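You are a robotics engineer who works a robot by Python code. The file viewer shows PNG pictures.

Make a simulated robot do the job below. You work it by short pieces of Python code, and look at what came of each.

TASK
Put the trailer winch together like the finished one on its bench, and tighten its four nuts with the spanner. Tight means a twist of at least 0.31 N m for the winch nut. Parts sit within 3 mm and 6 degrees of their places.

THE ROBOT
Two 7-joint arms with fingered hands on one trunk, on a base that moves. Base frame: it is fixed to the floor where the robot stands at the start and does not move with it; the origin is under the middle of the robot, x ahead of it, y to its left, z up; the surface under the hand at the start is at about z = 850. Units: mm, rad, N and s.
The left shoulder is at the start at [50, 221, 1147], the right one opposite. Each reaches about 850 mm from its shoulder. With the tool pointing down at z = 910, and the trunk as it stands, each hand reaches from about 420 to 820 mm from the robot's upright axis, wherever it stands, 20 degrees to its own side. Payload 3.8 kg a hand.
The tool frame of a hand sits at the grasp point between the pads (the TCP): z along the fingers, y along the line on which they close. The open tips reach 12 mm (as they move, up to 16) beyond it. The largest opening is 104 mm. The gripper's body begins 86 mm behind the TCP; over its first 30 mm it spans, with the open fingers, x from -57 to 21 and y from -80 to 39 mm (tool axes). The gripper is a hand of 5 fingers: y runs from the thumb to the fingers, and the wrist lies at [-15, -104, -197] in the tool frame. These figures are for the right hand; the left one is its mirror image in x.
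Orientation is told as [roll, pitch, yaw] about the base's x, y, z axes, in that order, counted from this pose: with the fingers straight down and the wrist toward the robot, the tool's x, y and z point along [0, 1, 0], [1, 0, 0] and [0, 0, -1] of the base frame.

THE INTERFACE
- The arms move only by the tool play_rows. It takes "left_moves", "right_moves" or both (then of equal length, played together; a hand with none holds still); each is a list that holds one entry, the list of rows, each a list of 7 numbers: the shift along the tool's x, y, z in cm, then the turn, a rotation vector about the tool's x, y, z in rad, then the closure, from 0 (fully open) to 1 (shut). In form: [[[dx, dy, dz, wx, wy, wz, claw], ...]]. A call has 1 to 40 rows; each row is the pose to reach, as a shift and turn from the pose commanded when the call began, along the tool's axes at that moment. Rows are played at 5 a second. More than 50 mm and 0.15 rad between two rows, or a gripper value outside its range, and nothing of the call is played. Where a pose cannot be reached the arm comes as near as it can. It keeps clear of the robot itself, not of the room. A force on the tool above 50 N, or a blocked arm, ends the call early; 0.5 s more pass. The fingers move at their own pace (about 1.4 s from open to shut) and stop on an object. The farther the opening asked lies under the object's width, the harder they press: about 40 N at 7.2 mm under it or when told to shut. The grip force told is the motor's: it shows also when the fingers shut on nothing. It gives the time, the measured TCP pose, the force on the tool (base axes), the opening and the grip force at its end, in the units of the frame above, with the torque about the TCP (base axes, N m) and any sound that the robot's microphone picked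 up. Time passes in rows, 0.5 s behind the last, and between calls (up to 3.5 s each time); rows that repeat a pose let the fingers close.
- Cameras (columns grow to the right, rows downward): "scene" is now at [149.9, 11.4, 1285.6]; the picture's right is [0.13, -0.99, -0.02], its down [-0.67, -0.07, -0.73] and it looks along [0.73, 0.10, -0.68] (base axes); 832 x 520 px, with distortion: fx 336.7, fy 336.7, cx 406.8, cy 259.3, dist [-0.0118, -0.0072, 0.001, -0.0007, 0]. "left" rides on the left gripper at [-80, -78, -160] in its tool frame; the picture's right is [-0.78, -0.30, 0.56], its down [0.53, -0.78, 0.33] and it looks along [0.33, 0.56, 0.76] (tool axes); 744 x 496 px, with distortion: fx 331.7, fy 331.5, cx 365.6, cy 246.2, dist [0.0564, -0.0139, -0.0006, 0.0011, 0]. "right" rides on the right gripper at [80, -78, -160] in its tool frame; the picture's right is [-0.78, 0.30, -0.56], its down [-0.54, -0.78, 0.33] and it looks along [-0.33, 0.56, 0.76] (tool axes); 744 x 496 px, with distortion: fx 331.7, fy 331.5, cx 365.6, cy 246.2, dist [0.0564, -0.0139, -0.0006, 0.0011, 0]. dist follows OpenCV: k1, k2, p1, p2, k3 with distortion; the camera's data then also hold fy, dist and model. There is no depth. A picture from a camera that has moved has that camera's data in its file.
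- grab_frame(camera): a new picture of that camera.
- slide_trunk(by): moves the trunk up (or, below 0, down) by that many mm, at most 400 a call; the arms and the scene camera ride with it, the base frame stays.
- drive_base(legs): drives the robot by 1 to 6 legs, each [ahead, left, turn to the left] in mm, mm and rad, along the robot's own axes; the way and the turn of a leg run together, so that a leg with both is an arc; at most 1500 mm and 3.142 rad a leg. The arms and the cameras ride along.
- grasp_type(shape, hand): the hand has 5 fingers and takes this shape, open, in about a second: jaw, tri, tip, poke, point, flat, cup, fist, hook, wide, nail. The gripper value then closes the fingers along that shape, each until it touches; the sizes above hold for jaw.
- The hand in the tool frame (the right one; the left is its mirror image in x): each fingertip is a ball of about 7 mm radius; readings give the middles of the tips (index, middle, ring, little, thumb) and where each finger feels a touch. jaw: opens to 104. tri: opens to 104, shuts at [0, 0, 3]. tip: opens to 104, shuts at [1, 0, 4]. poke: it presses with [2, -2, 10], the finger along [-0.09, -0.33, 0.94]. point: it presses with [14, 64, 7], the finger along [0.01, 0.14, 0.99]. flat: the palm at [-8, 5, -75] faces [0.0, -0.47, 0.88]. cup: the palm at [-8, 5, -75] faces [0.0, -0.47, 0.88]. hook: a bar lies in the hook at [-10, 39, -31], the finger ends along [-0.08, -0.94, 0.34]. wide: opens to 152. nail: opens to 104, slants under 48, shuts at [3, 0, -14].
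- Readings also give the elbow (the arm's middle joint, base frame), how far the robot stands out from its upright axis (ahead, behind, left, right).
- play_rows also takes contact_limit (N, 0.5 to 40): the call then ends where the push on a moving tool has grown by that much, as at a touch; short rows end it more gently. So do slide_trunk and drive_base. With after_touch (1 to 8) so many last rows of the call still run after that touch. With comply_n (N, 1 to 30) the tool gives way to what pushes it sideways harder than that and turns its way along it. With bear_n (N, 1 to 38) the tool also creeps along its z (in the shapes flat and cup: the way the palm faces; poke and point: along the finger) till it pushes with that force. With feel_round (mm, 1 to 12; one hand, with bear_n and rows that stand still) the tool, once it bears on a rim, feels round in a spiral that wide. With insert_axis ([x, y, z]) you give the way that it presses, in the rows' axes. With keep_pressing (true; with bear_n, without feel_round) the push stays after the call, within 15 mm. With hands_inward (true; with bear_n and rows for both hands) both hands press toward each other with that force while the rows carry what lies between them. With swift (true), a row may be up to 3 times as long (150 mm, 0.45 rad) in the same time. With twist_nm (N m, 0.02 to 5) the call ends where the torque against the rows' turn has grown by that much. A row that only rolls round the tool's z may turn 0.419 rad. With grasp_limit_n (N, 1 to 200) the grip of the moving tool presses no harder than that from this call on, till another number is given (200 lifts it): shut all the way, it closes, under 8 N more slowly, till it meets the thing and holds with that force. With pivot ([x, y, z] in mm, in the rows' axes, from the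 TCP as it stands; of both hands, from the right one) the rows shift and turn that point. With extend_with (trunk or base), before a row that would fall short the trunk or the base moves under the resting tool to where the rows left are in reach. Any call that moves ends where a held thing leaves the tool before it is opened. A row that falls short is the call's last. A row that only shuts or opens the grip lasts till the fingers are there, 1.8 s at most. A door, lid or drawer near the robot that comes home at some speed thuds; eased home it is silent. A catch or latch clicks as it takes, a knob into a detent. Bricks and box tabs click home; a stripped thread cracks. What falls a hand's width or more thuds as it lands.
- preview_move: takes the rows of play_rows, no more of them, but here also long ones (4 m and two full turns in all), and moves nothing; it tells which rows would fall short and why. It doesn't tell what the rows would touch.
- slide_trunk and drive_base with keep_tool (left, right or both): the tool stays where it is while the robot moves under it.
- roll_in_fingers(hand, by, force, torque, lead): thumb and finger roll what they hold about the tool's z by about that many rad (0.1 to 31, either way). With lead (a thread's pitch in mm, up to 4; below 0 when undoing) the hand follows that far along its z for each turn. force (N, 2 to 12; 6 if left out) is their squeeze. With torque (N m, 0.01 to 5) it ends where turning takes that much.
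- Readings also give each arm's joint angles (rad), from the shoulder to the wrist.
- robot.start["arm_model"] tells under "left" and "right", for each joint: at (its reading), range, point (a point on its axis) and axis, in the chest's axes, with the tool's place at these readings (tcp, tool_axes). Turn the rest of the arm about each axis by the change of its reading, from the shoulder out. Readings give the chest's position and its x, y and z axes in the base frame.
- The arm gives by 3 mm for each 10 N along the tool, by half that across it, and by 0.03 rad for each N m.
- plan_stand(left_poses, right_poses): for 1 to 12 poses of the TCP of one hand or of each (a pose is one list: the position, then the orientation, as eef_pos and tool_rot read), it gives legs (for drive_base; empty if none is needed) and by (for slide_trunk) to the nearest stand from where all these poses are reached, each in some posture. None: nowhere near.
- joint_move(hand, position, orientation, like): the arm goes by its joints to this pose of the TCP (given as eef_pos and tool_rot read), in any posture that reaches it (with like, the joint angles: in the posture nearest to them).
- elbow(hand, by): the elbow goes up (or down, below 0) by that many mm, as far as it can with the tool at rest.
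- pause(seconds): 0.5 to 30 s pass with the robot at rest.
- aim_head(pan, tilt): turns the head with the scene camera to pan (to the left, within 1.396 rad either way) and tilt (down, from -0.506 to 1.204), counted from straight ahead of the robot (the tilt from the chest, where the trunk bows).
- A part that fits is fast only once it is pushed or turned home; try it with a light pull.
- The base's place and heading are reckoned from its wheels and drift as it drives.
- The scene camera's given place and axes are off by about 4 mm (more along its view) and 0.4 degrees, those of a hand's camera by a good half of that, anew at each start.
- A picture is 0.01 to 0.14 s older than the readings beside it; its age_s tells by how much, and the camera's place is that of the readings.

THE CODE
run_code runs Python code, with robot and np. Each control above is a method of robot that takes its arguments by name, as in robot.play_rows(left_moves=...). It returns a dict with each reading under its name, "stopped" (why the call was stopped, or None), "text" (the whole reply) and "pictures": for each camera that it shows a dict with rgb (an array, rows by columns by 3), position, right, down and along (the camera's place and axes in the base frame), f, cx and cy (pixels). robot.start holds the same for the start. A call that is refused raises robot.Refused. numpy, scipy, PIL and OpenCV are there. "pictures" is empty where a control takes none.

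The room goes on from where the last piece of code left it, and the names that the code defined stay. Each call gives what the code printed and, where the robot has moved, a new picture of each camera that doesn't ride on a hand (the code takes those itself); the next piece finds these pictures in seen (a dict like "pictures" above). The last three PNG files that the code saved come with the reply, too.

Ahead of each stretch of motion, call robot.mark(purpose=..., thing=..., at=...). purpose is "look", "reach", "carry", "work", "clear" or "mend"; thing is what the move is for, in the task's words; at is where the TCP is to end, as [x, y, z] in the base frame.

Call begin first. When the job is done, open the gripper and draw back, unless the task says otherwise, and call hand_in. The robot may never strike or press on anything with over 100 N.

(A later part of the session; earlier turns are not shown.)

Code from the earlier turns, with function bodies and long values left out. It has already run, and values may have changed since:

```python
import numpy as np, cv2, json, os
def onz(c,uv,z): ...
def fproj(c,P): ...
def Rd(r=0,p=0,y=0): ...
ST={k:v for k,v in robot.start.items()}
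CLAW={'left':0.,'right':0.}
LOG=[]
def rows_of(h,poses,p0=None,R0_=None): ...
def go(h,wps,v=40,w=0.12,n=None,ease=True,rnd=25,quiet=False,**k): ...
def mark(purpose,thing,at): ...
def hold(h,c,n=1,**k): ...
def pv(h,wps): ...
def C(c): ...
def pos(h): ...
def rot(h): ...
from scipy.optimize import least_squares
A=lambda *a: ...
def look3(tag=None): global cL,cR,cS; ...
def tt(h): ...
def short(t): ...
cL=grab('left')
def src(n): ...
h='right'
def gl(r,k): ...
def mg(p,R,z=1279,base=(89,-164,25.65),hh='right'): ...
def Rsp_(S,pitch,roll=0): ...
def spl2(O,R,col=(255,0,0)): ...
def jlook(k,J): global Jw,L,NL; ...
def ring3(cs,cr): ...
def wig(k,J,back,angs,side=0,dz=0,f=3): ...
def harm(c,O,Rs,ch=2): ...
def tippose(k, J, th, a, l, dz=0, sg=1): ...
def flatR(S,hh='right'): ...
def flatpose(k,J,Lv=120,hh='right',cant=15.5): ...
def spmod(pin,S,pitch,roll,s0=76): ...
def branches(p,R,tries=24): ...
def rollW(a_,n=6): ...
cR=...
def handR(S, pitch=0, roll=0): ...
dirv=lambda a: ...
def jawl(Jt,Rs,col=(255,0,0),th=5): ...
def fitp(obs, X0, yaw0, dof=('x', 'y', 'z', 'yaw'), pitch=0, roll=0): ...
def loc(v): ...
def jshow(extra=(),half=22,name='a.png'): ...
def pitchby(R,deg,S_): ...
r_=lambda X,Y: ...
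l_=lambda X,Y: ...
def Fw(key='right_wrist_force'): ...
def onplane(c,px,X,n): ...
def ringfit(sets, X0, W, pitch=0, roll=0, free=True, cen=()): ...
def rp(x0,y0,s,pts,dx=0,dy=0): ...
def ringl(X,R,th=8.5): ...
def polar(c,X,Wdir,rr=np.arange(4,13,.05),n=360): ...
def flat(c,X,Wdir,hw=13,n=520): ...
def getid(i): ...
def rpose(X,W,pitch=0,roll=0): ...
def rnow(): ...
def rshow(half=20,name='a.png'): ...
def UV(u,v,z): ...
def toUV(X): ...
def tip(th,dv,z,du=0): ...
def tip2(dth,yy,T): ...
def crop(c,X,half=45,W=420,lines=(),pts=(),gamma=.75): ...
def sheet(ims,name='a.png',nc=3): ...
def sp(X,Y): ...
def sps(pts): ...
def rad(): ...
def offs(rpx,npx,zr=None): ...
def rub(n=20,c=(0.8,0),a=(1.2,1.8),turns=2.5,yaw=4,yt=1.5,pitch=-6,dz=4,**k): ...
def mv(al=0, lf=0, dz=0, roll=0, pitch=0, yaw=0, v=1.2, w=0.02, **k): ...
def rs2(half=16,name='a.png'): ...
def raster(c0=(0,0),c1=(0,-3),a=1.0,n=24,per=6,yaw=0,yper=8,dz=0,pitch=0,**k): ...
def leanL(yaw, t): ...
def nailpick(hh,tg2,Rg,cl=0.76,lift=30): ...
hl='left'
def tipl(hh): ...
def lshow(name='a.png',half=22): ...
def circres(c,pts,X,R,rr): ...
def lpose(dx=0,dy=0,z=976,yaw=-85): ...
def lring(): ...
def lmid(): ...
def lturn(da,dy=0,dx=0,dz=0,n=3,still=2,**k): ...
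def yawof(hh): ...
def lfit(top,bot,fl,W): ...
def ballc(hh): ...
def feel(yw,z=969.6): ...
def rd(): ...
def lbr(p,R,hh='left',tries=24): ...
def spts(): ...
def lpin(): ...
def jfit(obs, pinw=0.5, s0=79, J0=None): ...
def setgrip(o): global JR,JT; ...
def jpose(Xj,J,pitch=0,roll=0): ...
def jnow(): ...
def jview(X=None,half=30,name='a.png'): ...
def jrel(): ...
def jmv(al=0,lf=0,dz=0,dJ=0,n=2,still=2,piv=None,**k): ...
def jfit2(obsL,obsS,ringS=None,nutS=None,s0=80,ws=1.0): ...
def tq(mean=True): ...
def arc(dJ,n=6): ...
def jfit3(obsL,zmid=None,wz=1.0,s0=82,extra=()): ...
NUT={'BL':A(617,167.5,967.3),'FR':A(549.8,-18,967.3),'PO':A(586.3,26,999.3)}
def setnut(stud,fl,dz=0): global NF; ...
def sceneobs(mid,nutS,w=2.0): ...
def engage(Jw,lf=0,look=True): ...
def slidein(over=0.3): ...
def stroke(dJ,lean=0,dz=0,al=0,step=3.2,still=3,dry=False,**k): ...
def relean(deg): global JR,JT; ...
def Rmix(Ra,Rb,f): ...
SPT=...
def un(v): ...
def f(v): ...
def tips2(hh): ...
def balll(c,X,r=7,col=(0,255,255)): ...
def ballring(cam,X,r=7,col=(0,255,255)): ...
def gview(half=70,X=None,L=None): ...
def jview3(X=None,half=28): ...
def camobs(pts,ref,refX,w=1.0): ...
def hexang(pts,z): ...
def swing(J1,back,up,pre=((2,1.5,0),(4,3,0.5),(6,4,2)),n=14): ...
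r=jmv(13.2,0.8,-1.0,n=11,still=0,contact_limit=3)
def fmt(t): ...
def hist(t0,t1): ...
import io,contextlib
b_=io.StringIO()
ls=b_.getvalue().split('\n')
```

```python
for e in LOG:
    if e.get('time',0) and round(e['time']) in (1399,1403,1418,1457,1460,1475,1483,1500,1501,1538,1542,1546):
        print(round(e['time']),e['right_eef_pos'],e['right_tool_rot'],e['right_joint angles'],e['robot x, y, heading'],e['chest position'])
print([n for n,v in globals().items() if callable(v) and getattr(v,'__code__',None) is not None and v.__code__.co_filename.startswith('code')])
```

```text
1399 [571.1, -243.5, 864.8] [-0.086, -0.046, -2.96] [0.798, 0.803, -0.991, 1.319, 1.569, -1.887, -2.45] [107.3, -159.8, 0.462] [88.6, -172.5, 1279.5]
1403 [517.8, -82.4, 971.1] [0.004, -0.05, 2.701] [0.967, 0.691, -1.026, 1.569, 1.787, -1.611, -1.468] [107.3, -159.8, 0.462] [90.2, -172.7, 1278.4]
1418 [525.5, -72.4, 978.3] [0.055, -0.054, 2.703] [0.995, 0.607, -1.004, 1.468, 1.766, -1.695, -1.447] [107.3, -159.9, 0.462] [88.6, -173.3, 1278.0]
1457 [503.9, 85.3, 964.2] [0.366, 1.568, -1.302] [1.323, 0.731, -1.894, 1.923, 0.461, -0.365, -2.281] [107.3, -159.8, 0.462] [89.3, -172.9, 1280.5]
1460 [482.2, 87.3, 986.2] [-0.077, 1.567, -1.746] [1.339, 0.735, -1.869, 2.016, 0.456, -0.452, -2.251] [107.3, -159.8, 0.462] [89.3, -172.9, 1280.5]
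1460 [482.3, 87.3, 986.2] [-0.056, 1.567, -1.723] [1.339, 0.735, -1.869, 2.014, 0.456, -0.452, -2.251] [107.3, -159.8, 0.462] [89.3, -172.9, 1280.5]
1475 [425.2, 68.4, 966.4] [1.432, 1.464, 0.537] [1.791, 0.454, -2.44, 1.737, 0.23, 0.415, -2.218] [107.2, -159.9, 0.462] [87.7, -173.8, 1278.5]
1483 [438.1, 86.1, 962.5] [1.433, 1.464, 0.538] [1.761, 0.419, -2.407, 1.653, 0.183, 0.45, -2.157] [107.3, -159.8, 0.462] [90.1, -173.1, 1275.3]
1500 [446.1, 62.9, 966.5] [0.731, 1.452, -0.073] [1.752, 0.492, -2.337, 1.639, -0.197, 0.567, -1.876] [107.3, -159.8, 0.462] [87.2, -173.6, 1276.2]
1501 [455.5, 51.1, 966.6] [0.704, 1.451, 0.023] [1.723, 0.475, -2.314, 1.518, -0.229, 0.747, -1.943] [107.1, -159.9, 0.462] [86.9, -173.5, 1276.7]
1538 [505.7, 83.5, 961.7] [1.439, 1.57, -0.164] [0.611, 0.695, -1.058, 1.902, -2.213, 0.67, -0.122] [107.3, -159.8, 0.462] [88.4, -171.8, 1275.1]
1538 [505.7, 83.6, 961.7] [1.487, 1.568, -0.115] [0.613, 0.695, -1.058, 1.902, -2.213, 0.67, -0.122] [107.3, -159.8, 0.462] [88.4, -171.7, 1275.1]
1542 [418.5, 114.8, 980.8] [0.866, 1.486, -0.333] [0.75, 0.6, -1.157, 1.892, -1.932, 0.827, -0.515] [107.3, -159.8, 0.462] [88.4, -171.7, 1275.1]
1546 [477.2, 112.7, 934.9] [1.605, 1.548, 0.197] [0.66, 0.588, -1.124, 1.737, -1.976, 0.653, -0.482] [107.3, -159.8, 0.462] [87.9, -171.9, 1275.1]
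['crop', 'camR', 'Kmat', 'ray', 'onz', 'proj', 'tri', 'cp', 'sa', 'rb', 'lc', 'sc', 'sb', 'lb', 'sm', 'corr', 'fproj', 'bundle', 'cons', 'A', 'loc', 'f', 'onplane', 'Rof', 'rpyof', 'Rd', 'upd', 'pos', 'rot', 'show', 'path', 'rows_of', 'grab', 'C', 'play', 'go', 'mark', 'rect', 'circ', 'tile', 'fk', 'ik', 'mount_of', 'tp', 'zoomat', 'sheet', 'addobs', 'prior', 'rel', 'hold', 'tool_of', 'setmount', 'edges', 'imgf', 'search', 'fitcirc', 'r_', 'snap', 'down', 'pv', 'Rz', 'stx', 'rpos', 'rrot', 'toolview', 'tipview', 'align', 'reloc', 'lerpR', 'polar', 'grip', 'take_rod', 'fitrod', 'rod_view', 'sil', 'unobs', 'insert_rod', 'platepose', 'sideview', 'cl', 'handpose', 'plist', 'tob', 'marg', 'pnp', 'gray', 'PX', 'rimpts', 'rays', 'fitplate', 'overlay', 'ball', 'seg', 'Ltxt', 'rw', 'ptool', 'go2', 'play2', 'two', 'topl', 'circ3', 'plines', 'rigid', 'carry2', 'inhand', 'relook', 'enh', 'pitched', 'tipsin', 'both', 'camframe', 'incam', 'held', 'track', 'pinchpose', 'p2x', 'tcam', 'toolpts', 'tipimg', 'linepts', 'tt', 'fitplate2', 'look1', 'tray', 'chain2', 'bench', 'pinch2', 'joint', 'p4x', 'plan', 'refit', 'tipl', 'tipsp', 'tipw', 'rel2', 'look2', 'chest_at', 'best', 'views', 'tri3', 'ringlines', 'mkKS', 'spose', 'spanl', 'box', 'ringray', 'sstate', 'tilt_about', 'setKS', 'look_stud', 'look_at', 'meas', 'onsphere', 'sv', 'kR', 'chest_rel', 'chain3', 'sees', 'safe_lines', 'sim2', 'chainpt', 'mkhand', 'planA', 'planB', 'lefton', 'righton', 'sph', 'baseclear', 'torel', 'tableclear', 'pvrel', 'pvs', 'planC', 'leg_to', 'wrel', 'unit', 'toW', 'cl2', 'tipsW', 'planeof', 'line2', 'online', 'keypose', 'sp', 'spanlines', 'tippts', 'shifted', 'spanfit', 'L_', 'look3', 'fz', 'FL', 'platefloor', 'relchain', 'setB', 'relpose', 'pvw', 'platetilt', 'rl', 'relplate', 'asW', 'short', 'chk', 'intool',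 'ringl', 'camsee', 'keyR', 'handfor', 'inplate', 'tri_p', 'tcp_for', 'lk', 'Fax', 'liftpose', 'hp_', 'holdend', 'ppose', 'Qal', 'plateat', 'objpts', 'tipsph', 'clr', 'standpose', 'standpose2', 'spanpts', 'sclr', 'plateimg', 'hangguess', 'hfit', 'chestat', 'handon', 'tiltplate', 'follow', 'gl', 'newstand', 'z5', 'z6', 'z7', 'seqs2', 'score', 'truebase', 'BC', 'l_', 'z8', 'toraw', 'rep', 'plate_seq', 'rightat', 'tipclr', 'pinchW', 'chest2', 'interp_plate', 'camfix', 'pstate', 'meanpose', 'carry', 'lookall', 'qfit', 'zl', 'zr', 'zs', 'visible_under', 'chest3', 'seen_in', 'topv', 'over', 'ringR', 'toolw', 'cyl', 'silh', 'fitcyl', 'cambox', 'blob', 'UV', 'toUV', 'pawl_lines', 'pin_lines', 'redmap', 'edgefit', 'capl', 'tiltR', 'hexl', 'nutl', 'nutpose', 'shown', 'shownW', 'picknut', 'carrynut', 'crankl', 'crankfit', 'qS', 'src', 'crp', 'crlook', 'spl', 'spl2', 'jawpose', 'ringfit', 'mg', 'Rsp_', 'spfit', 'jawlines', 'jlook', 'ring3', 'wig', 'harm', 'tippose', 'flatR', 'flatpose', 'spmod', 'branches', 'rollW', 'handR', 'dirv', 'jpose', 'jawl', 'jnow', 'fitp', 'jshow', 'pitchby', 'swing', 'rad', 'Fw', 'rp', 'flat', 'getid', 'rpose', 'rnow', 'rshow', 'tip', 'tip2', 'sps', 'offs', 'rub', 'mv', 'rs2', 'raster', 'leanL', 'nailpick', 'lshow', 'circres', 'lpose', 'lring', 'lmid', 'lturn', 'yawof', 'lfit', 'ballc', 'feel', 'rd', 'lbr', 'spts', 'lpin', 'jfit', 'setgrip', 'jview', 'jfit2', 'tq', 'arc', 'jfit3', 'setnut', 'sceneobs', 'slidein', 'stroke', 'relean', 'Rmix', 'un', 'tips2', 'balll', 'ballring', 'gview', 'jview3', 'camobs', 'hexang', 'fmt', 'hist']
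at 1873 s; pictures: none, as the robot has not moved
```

```python
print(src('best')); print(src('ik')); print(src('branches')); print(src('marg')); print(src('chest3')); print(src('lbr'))
def faceR(phi): return np.c_[dirv(phi-90),A(0,0,-1),dirv(phi)]
print(np.linalg.det(faceR(10)))
for z_ in (1144,1279):
    print('chest',z_)
    print(' pick',[ (ph,mg(UV(-21,112,963),faceR(ph),z=z_)) for ph in (4,20,35)])
    print(' PO',[(J_,mg(NUT['PO']-112*dirv(J_),faceR(J_+90),z=z_)) for J_ in (42,10,-18,-45,-70,-78,-110)])
    print(' FR',[(J_,mg(NUT['FR']-112*dirv(J_),faceR(J_+90),z=z_)) for J_ in (62,30,2,-30,-58)])
```

```text
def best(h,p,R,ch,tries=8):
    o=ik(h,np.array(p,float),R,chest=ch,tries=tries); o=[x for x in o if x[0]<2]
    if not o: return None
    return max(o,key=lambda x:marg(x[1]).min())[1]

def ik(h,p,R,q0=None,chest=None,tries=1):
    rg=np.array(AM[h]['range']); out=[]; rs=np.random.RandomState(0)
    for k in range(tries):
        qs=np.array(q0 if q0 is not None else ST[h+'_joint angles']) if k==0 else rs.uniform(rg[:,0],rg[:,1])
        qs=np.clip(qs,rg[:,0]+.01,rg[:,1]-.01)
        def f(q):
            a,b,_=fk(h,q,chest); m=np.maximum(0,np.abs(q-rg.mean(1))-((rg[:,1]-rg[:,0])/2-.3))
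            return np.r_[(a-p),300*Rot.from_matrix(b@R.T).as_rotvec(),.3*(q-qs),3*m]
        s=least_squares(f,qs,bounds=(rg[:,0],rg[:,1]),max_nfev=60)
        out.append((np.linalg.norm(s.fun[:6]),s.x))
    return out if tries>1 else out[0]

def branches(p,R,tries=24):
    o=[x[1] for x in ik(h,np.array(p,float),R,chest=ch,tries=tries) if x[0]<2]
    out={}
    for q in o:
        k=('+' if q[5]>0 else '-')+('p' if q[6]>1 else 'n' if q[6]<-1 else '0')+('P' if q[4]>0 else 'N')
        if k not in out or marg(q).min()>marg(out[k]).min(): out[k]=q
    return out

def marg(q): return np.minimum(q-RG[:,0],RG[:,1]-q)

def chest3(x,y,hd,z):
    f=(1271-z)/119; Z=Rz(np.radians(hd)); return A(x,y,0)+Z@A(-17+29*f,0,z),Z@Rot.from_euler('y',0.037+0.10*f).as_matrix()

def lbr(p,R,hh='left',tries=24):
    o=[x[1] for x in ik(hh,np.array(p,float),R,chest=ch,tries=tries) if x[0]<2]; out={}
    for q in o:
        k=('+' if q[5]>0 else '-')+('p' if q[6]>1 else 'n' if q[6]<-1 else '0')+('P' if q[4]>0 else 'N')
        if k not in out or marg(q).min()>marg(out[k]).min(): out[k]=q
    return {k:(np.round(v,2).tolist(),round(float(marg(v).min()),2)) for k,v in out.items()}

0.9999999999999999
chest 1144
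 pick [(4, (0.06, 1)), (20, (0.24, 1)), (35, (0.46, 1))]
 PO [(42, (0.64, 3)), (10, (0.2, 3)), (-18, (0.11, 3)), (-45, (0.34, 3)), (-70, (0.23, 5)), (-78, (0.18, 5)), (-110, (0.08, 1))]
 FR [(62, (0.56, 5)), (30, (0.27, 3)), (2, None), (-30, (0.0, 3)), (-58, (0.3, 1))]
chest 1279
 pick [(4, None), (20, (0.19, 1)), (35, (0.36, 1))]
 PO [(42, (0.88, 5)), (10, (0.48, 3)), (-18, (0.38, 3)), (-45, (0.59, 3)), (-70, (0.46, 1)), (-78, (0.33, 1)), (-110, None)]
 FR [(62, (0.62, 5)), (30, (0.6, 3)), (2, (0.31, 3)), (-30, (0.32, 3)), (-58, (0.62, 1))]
at 1873 s; pictures: none, as the robot has not moved
```

```python
obL=[(*sp(x,y),SPT[n],1) for x,y,n in [(565,230,'tipL'),(320,390,'inL'),(335,530,'throat'),(470,628,'inR'),(715,492,'tipR')]]
obR=[(*sp(x,y),SPT[n],0.5) for x,y,n in [(1650,605,'tipL'),(1465,345,'inL'),(1262,305,'throat'),(1165,440,'inR'),(1295,665,'tipR')]]
offS=A(-1.3,-0.2)
obS=[(cS,np.array(sp(320,1305)[1])-offS,A(0,0,0),1.5)]+[(cS,np.array(sp(x,y)[1])-offS,SPT[n],1) for x,y,n in [(1455,1305,'tipL'),(1305,1303,'inL'),(1255,1345,'throat'),(1290,1395,'inR'),(1450,1415,'tipR')]]
def flatfit(ob,x0,zring=967.6,zjaw=967.7):
    def un(v): 
        return A(v[0],v[1],zring),Rsp_(v[2],np.degrees((zjaw+1.2-zring)/153),0)
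    def f(v):
        O,R=un(v); return np.concatenate([(fproj(c,O+R@P_)[0]-np.array(q))*w for c,q,P_,w in ob])
    s=least_squares(f,x0); O,R=un(s.x); print(s.x.round(1),s.fun.round(1),'ring',toUV(O),'jaw',toUV(O+R@A(152.8,2.8,-4.3))); return O,R
Os,Rs=flatfit(obL+obR+obS,[543,190,-86])
print(onz(*sp(320,1305),967.6), onz(*sp(487,1520),973.3),UV(-48,65,973.3))
```

```text
[552.1 192.5 -90.5] [-2.7  1.3 -2.  -2.  -2.4 -0.8 -1.9 -1.3 -1.9  0.   0.4 -0.4  1.2  0.1  0.8 -0.  -0.2 -1.3  0.7 -0.6  3.5  4.9  2.4  7.9  2.4  6.2  2.   6.3  1.2  6.9  0.7  7.4] ring [-12.9  97.4 967.6] jaw [-30.6 -54.5 964.6]
[546.29 192.57 967.6 ] [523.38 157.48 973.3 ] [521.33 155.97 973.3 ]
at 1873 s; pictures: none, as the robot has not moved
```

```python
def fit6(ob,x0,wroll=0.05):
    def un(v): return A(*v[:3]),Rsp_(*v[3:6])
    def f(v):
        O,R=un(v); return np.r_[np.concatenate([(fproj(c,O+R@P_)[0]-np.array(q))*w for c,q,P_,w in ob]),wroll*v[5]]
    s=least_squares(f,x0); O,R=un(s.x); print(s.x.round(1),s.fun.round(1),'ring',toUV(O),'jaw',toUV(O+R@A(152.8,2.8,-4.3))); return O,R
Os,Rs=fit6(obL+obR+obS,[543,190,968,-86,0,0])
Xc=Os+Rs@A(75,0,-4); L=spl2(Os,Rs)+[(np.array([UV(*p_,961.5) for p_ in [(-66,-128),(-66,83),(66,83),(66,-128),(-66,-128)]]),(0,255,0))]
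sheet([crop(cS,Xc,100,900,L),crop(cR,Xc,100,900,L),crop(cL,Xc,100,900,L)],'a.png',2)
```

```text
[547.2 192.  976.2 -88.9   0.3   4.9] [-1.   0.8 -0.9 -1.5 -0.8  0.2  0.3 -0.2  0.9  0.1  0.1 -3.5  0.5 -3.1  0.  -2.9 -1.  -3.9  0.3 -3.2 -0.1  0.1  3.2  2.8  3.   1.4  2.5  2.   1.9  2.8  1.6  3.   0.2] ring [-17.8  97.5 976.2] jaw [-31.  -54.8 972.9]
at 1873 s; pictures: a.png
```

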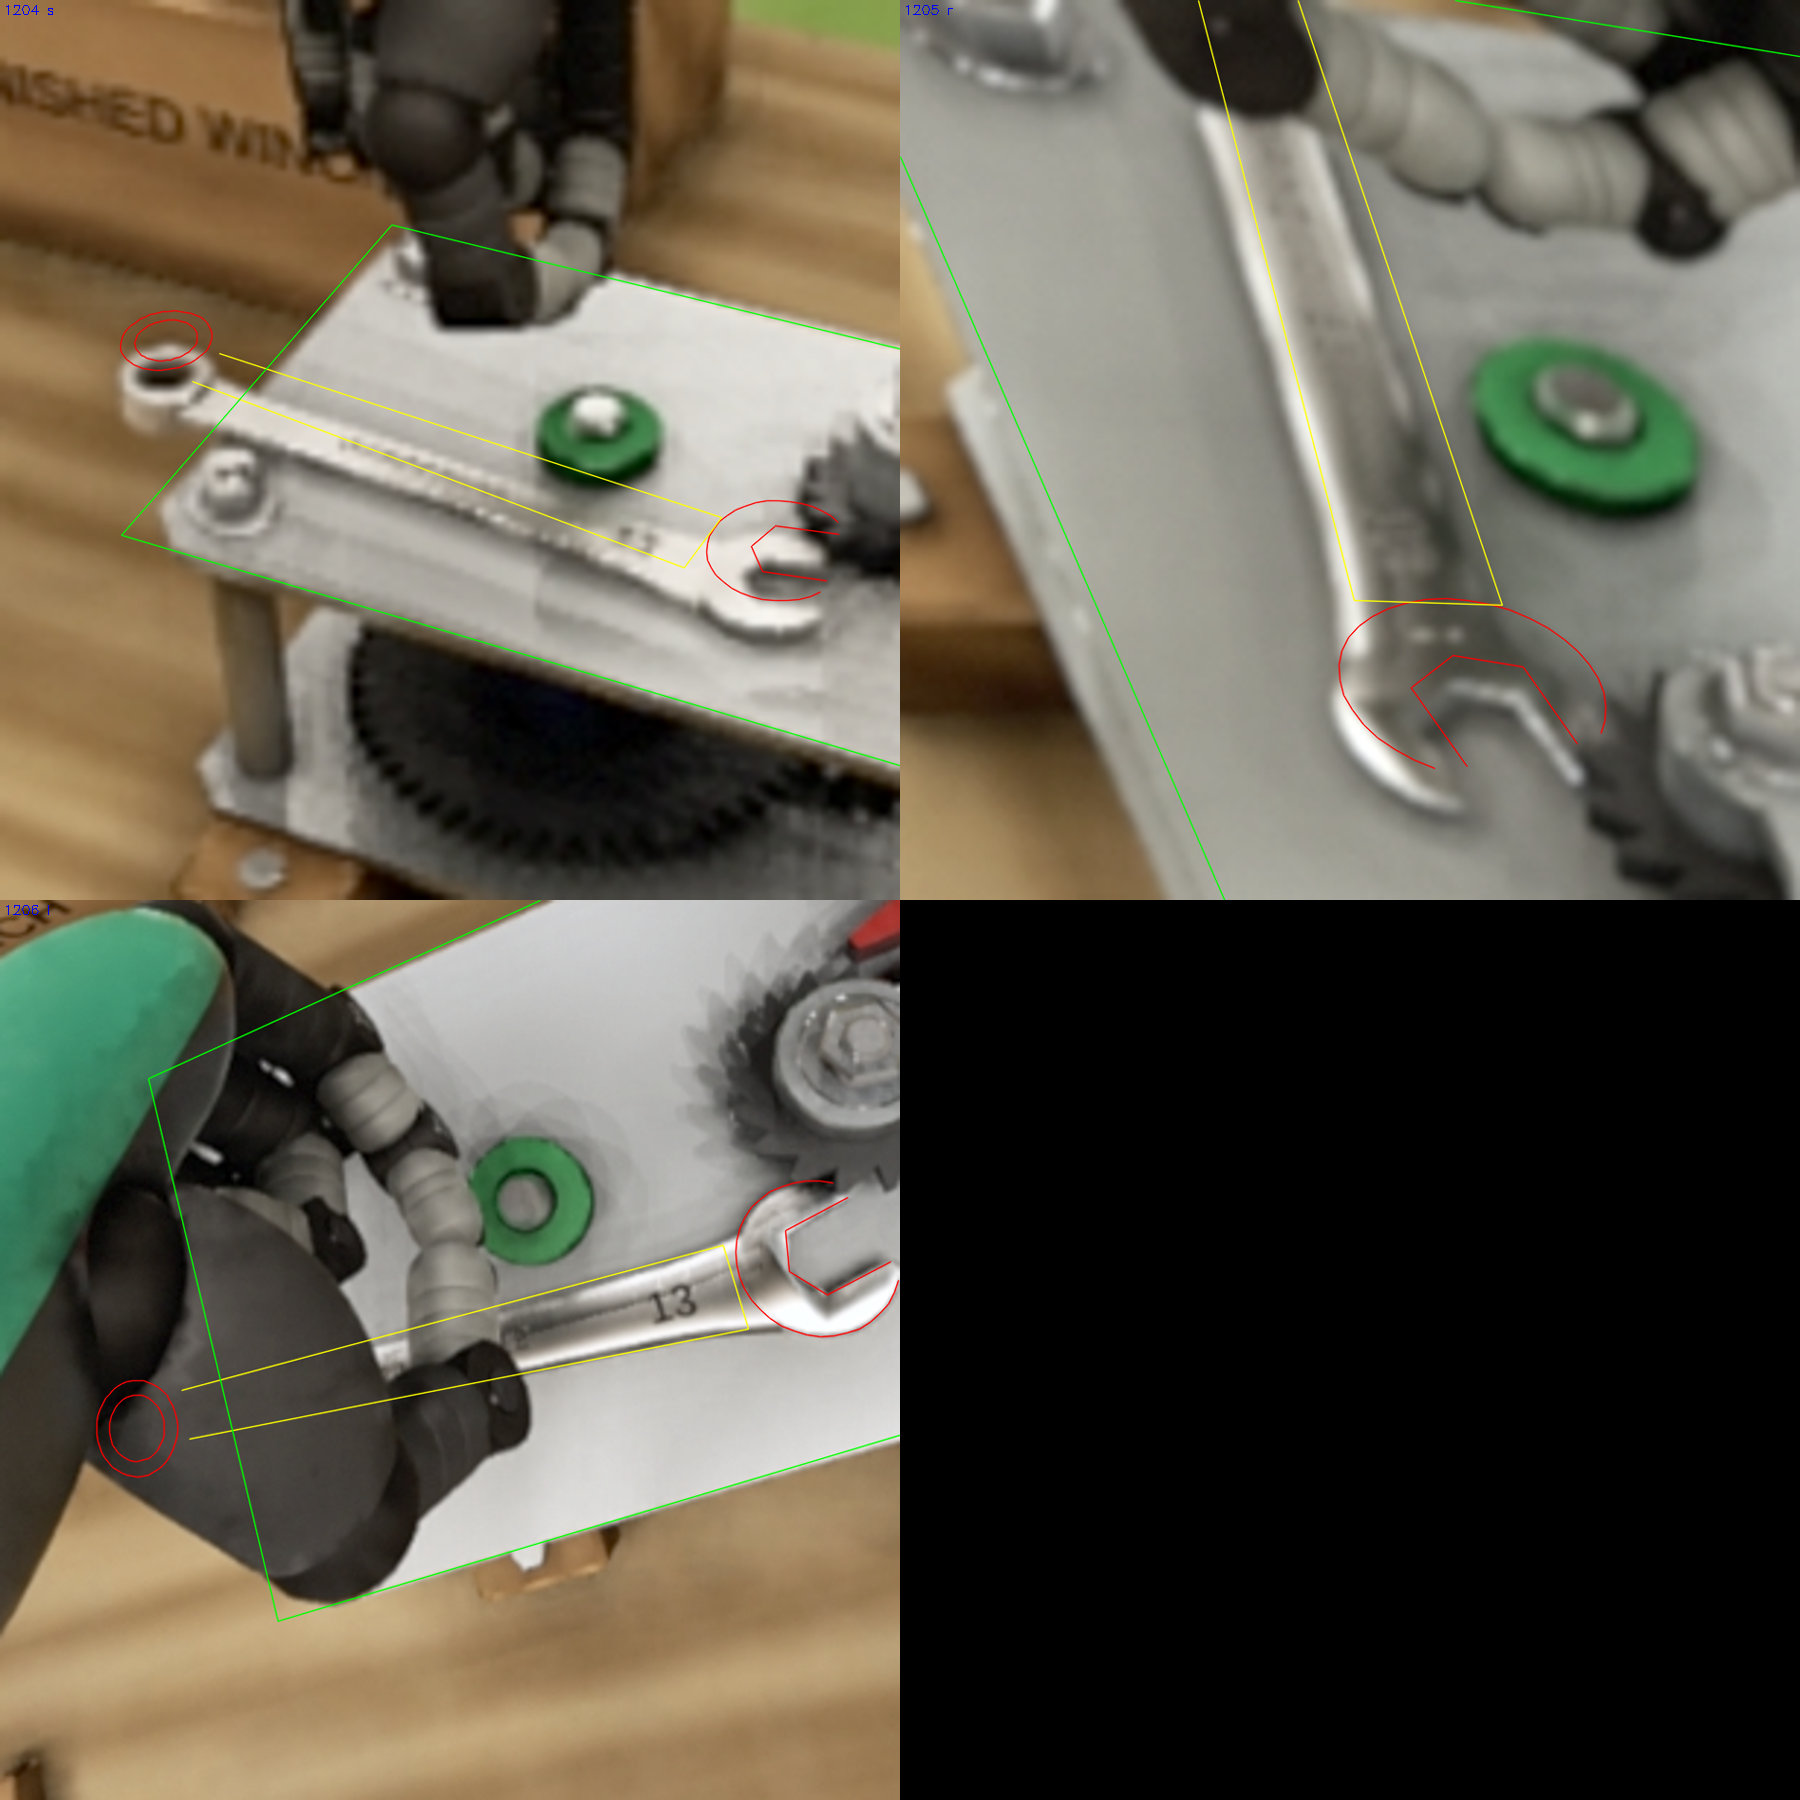

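```python
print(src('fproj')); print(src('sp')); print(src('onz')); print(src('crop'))
print(obS[0][1],fproj(cS,Os),fproj(cS,A(546.29,192.57,967.6)),cS['id'],obS[0][0]['id'], obL[0][0].get('id'))
```

```text
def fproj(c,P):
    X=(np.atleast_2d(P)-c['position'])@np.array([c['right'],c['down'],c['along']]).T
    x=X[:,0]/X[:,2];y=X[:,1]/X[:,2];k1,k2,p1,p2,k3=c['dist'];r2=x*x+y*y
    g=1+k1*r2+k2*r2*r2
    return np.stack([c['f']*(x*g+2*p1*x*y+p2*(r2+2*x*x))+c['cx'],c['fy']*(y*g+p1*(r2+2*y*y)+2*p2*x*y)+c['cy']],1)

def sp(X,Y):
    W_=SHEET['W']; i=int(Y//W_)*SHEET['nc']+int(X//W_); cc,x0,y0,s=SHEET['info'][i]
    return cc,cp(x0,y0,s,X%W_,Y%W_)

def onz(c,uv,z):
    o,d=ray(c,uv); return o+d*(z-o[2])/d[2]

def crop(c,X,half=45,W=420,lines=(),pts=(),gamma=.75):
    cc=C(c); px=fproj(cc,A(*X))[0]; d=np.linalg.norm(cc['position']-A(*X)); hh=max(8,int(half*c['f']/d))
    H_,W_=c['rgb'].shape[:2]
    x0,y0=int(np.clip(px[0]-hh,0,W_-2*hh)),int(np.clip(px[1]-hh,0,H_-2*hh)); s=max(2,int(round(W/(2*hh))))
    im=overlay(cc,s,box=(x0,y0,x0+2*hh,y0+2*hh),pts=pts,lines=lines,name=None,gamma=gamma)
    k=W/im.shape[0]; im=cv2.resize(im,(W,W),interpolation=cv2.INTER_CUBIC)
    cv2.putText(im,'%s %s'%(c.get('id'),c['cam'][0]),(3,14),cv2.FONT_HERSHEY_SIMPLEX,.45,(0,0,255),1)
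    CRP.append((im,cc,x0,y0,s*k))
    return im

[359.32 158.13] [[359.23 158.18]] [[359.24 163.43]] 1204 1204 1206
at 1873 s; pictures: none, as the robot has not moved
```

```python
obS=[(C(cS),q,P_,w) for c,q,P_,w in obS]
Os,Rs=fit6(obL+obR+obS,[543,190,968,-86,0,0])
Os,Rs=flatfit(obL+obR+obS,[543,190,-86])
print(pos(hl),ST['left_gripper_width'],CLAW)
```

```text
[547.4 191.3 966.9 -89.    0.9   4.3] [-0.8  1.6  0.  -1.1  0.   0.1  0.7 -0.6  0.5  0.1  0.2 -0.4  0.7  0.2  0.4  0.4 -0.5 -0.6  0.6 -0.1 -0.1  0.1  0.3  0.4  0.4 -0.7  0.  -0.4 -0.6  0.3 -1.2  0.4  0.2] ring [-17.7  96.8 966.9] jaw [-31.1 -55.5 965.1]
[547.1 191.3 -88.8] [-1.   1.6 -0.  -1.1  0.   0.1  0.8 -0.6  0.5  0.   0.3 -0.   0.8  0.5  0.4  0.5 -0.5 -0.6  0.7  0.  -0.4 -0.3  0.2  1.1  0.3 -0.2  0.  -0.2 -0.6  0.2 -1.2  0.5] ring [-18.   96.8 967.6] jaw [-31.3 -55.5 964.6]
[564.88 101.92 991.9 ] 0.5 {'left': 1, 'right': 0.7}
at 1873 s; pictures: none, as the robot has not moved
```

```python
RINGc=A(547.2,191.3,963.0); Rg=Rd(np.radians(5)) if False else np.c_[dirv(95),dirv(5),A(0,0,-1)]
print(np.linalg.det(Rg)); tg=RINGc-Rg@A(-2.8,-0.8,-13.5); pre=tg+A(0,0,24)
print(tg,short(pv(hl,[(pre+A(3,-15,14),Rg),(pre,Rg),(tg,Rg)])))
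mark('mend','spanner',tg)
r=go(hl,[(pre+A(3,-15,14),Rg,0.68),(pre,Rg,0.68)],v=16,w=0.08,rnd=15,quiet=True); print(r['stopped'],pos(hl)-pre,ST['left_gripper_width'])
look3(); gview(45,X=RINGc+A(0,-10,10))
```

```text
1.0
Traceback (most recent call last):
  File "code820", line 3, in <module>
    print(tg,short(pv(hl,[(pre+A(3,-15,14),Rg),(pre,Rg),(tg,Rg)])))
                   ~~^^^^^^^^^^^^^^^^^^^^^^^^^^^^^^^^^^^^^^^^^^^^
  File "code27", line 3, in pv
    t=prev(h,wps); return t.split('\n'+h+' fingertips')[0]
TypeError: 'NoneType' object is not callable
at 1873 s; pictures: none, as the robot has not moved
```

```python
def prev(h,wps,**k):
    poses=[(np.array(p,float),R,0) for p,R in wps]
    r=robot.preview_move(**{h+'_moves':[rows_of(h,poses)]}); return r['text']
print(h,hl,tg); pv1=short(pv(hl,[(pre+A(3,-15,14),Rg),(pre,Rg),(tg,Rg)])); print(pv1)
if pv1.startswith('every'):
    mark('mend','spanner',tg)
    r=go(hl,[(pre+A(3,-15,14),Rg,0.68),(pre,Rg,0.68)],v=16,w=0.08,rnd=15,quiet=True); print(r['stopped'],pos(hl)-pre,ST['left_gripper_width'])
    look3(); gview(45,X=RINGc+A(0,-10,10))
```

```text
right left [547.75 194.16 949.5 ]
every row is in reach
None [0.05 1.11 0.4 ] 32.8
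at 1875 s; pictures: scene, a.png
```

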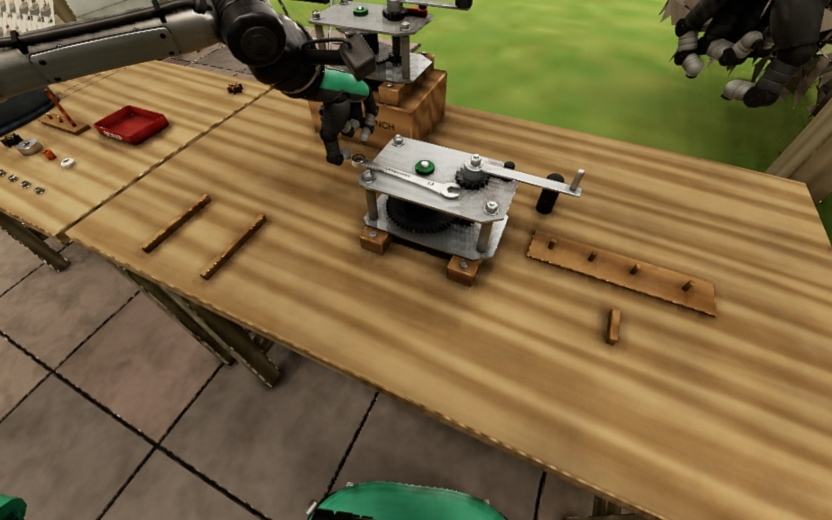

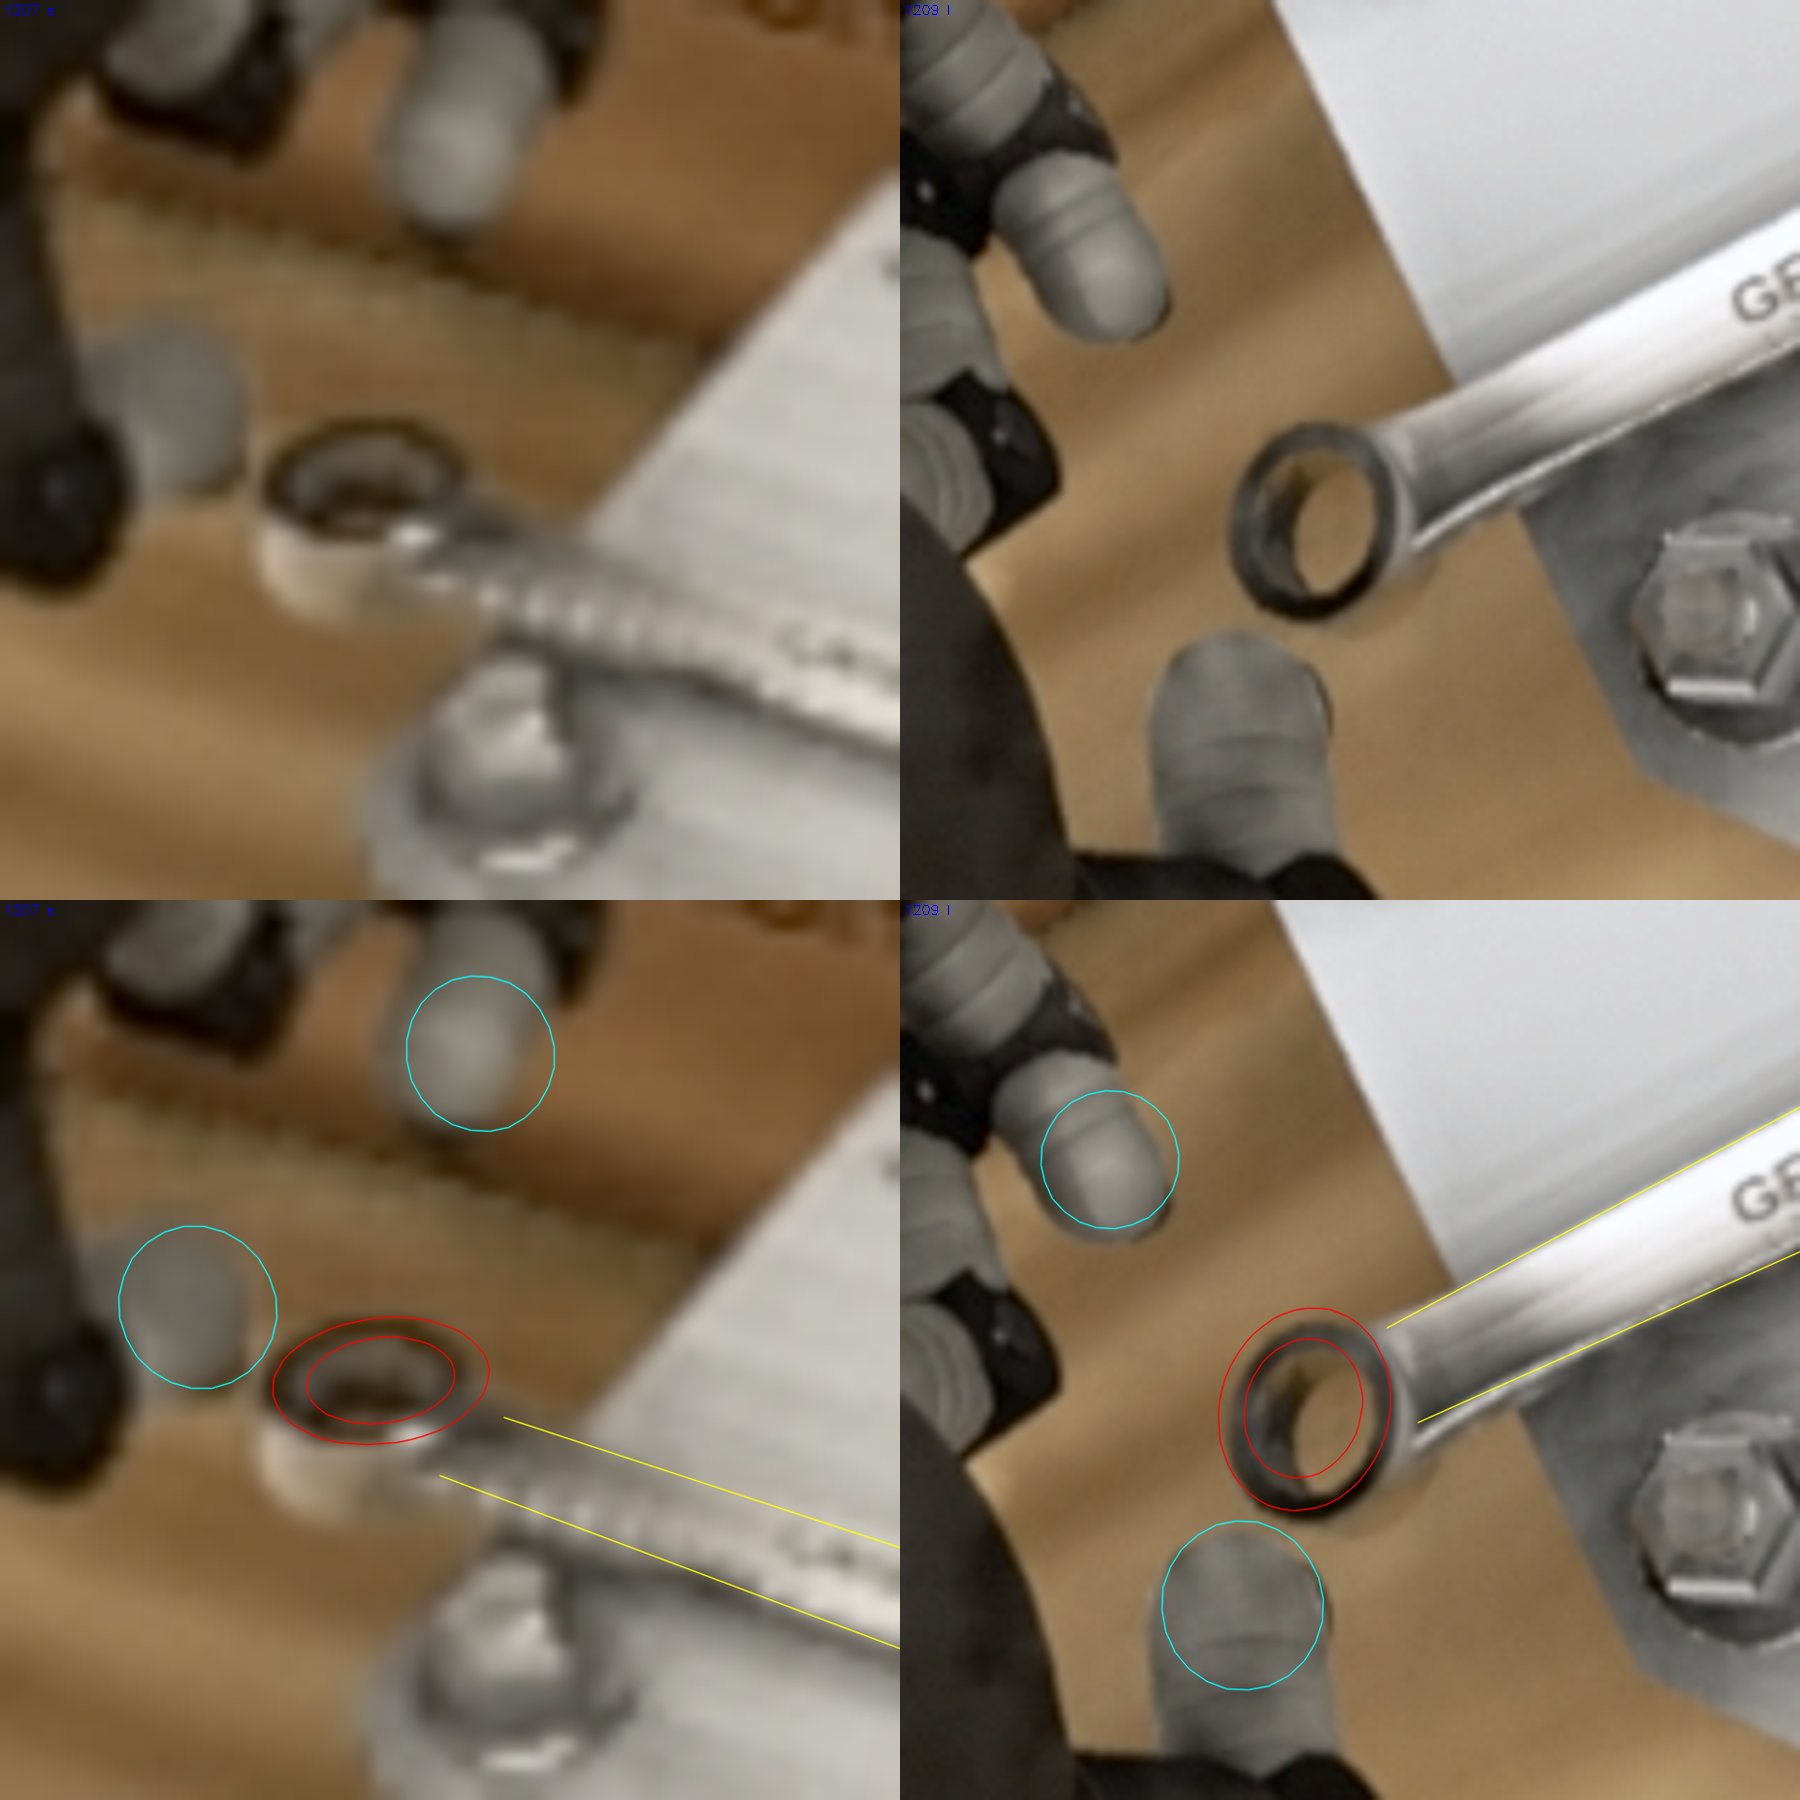

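```python
tg2=tg+A(0,-1.0,0); mark('reach','spanner',tg2)
r=go(hl,[(tg2,Rg,0.68)],v=7,quiet=True,contact_limit=4); print(r['stopped'],pos(hl)-tg2)
if not r['stopped']:
    r=hold(hl,1,3,grasp_limit_n=10,quiet=True); print(r['stopped'],ST['left_gripper_width'],ST['left_gripper_force'],tt(hl),ST['left_mean force'])
look3(); gview(45,X=RINGc+A(0,-10,5))
```

```text
None [ 0.81 -0.7  -0.7 ]
None 12.4 10.1 [-3.6, 8.3, -12.8] None [-2.9, -9.7, -15.2] [-0.13, 0.01, 0.14]
at 1878 s; pictures: scene, a.png
```

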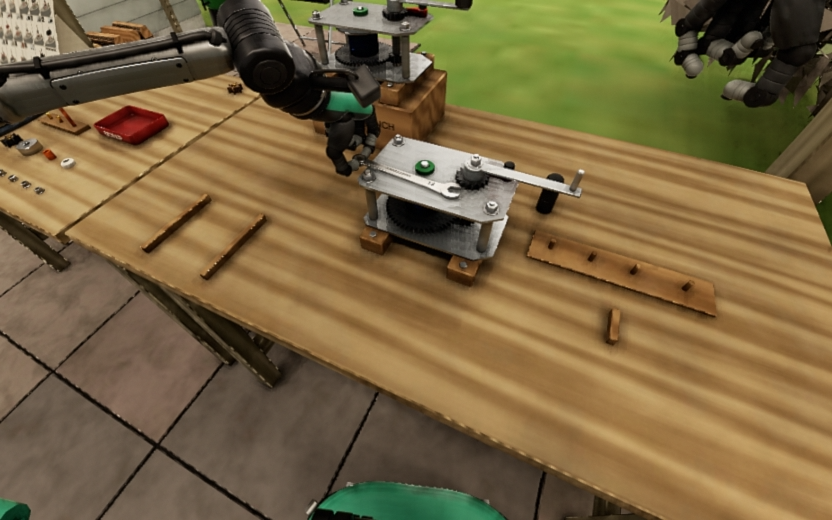

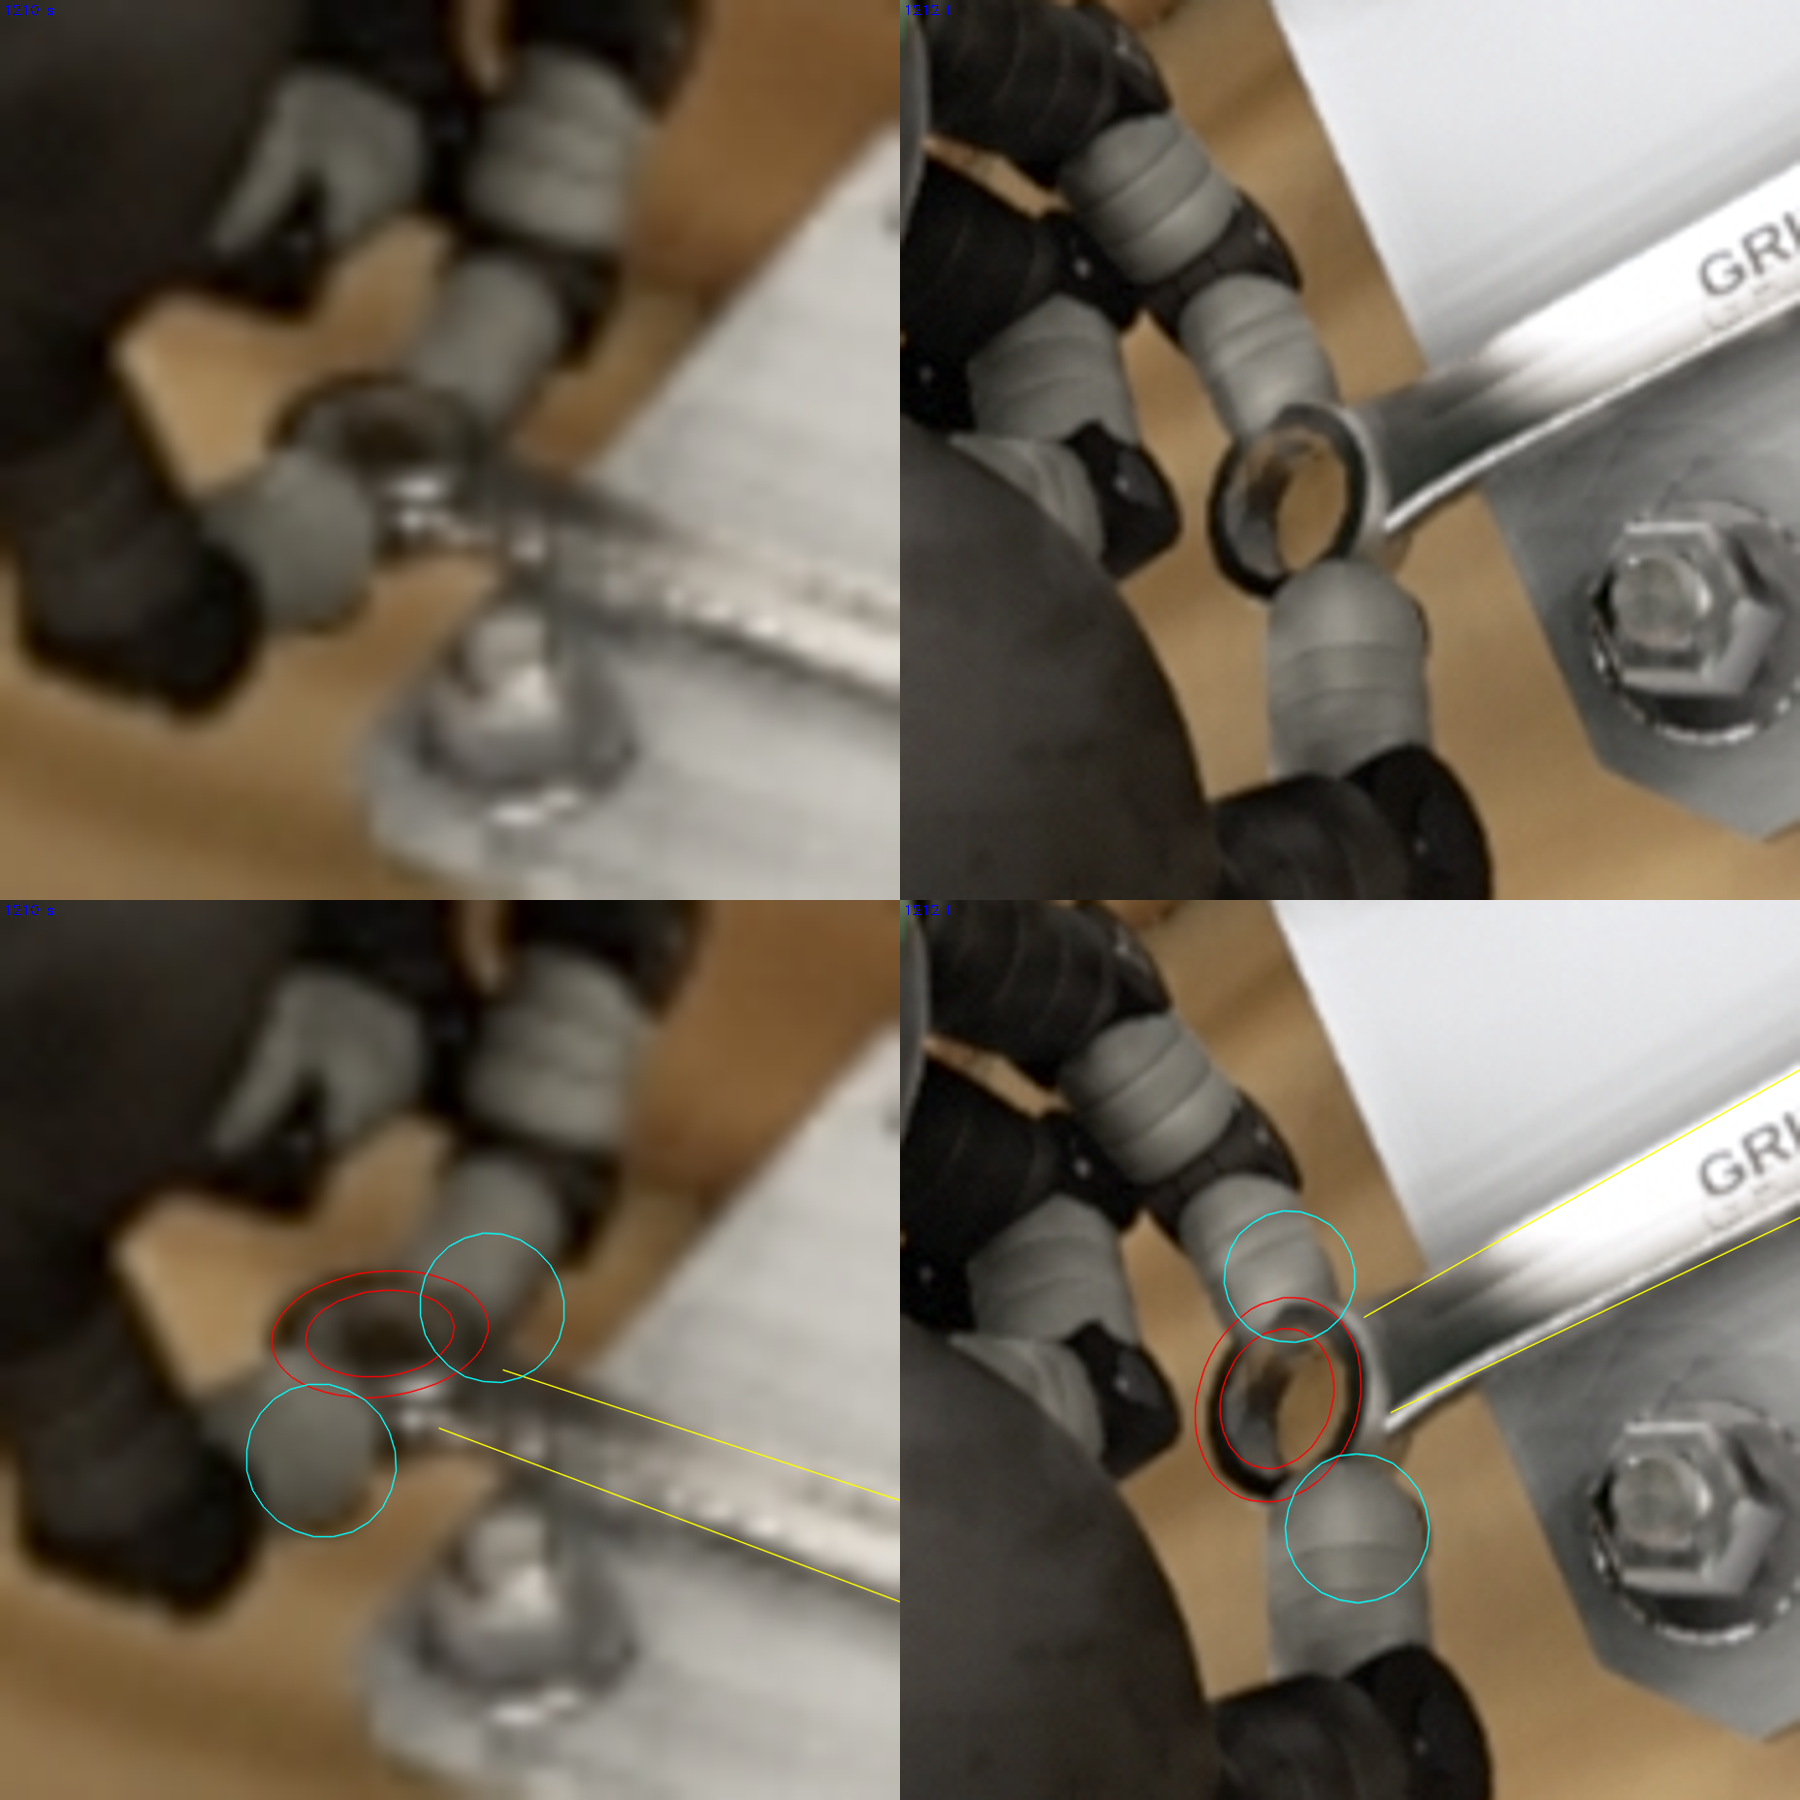

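```python
p0=pos(hl); R0=rot(hl); RT=R0.T@(RINGc-p0); print(RT)
mark('carry','spanner',p0+A(0,25,30))
r=go(hl,[(p0+A(0,9,3),R0,1),(p0+A(0,24,30),R0,1)],v=6,rnd=5,quiet=True); print(r['stopped'],ST['left_gripper_width'],tt(hl),ST['left_wrist_force'],ST['left_wrist_torque'])
look3(); Xc=UV(-25,45,975)
sheet([crop(cS,Xc,110,900),crop(cL,Xc,110,900),crop(cR,Xc,110,900)],'a.png',2)
```

```text
[ -1.06  -1.65 -14.5 ]
None 11.9 [-4.3, 8.5, -13.1] None [-2.8, -9.7, -15.3] [-0.2, 0.8, 0.3] [0.03, 0.0, -0.02]
at 1881 s; pictures: scene, a.png
```

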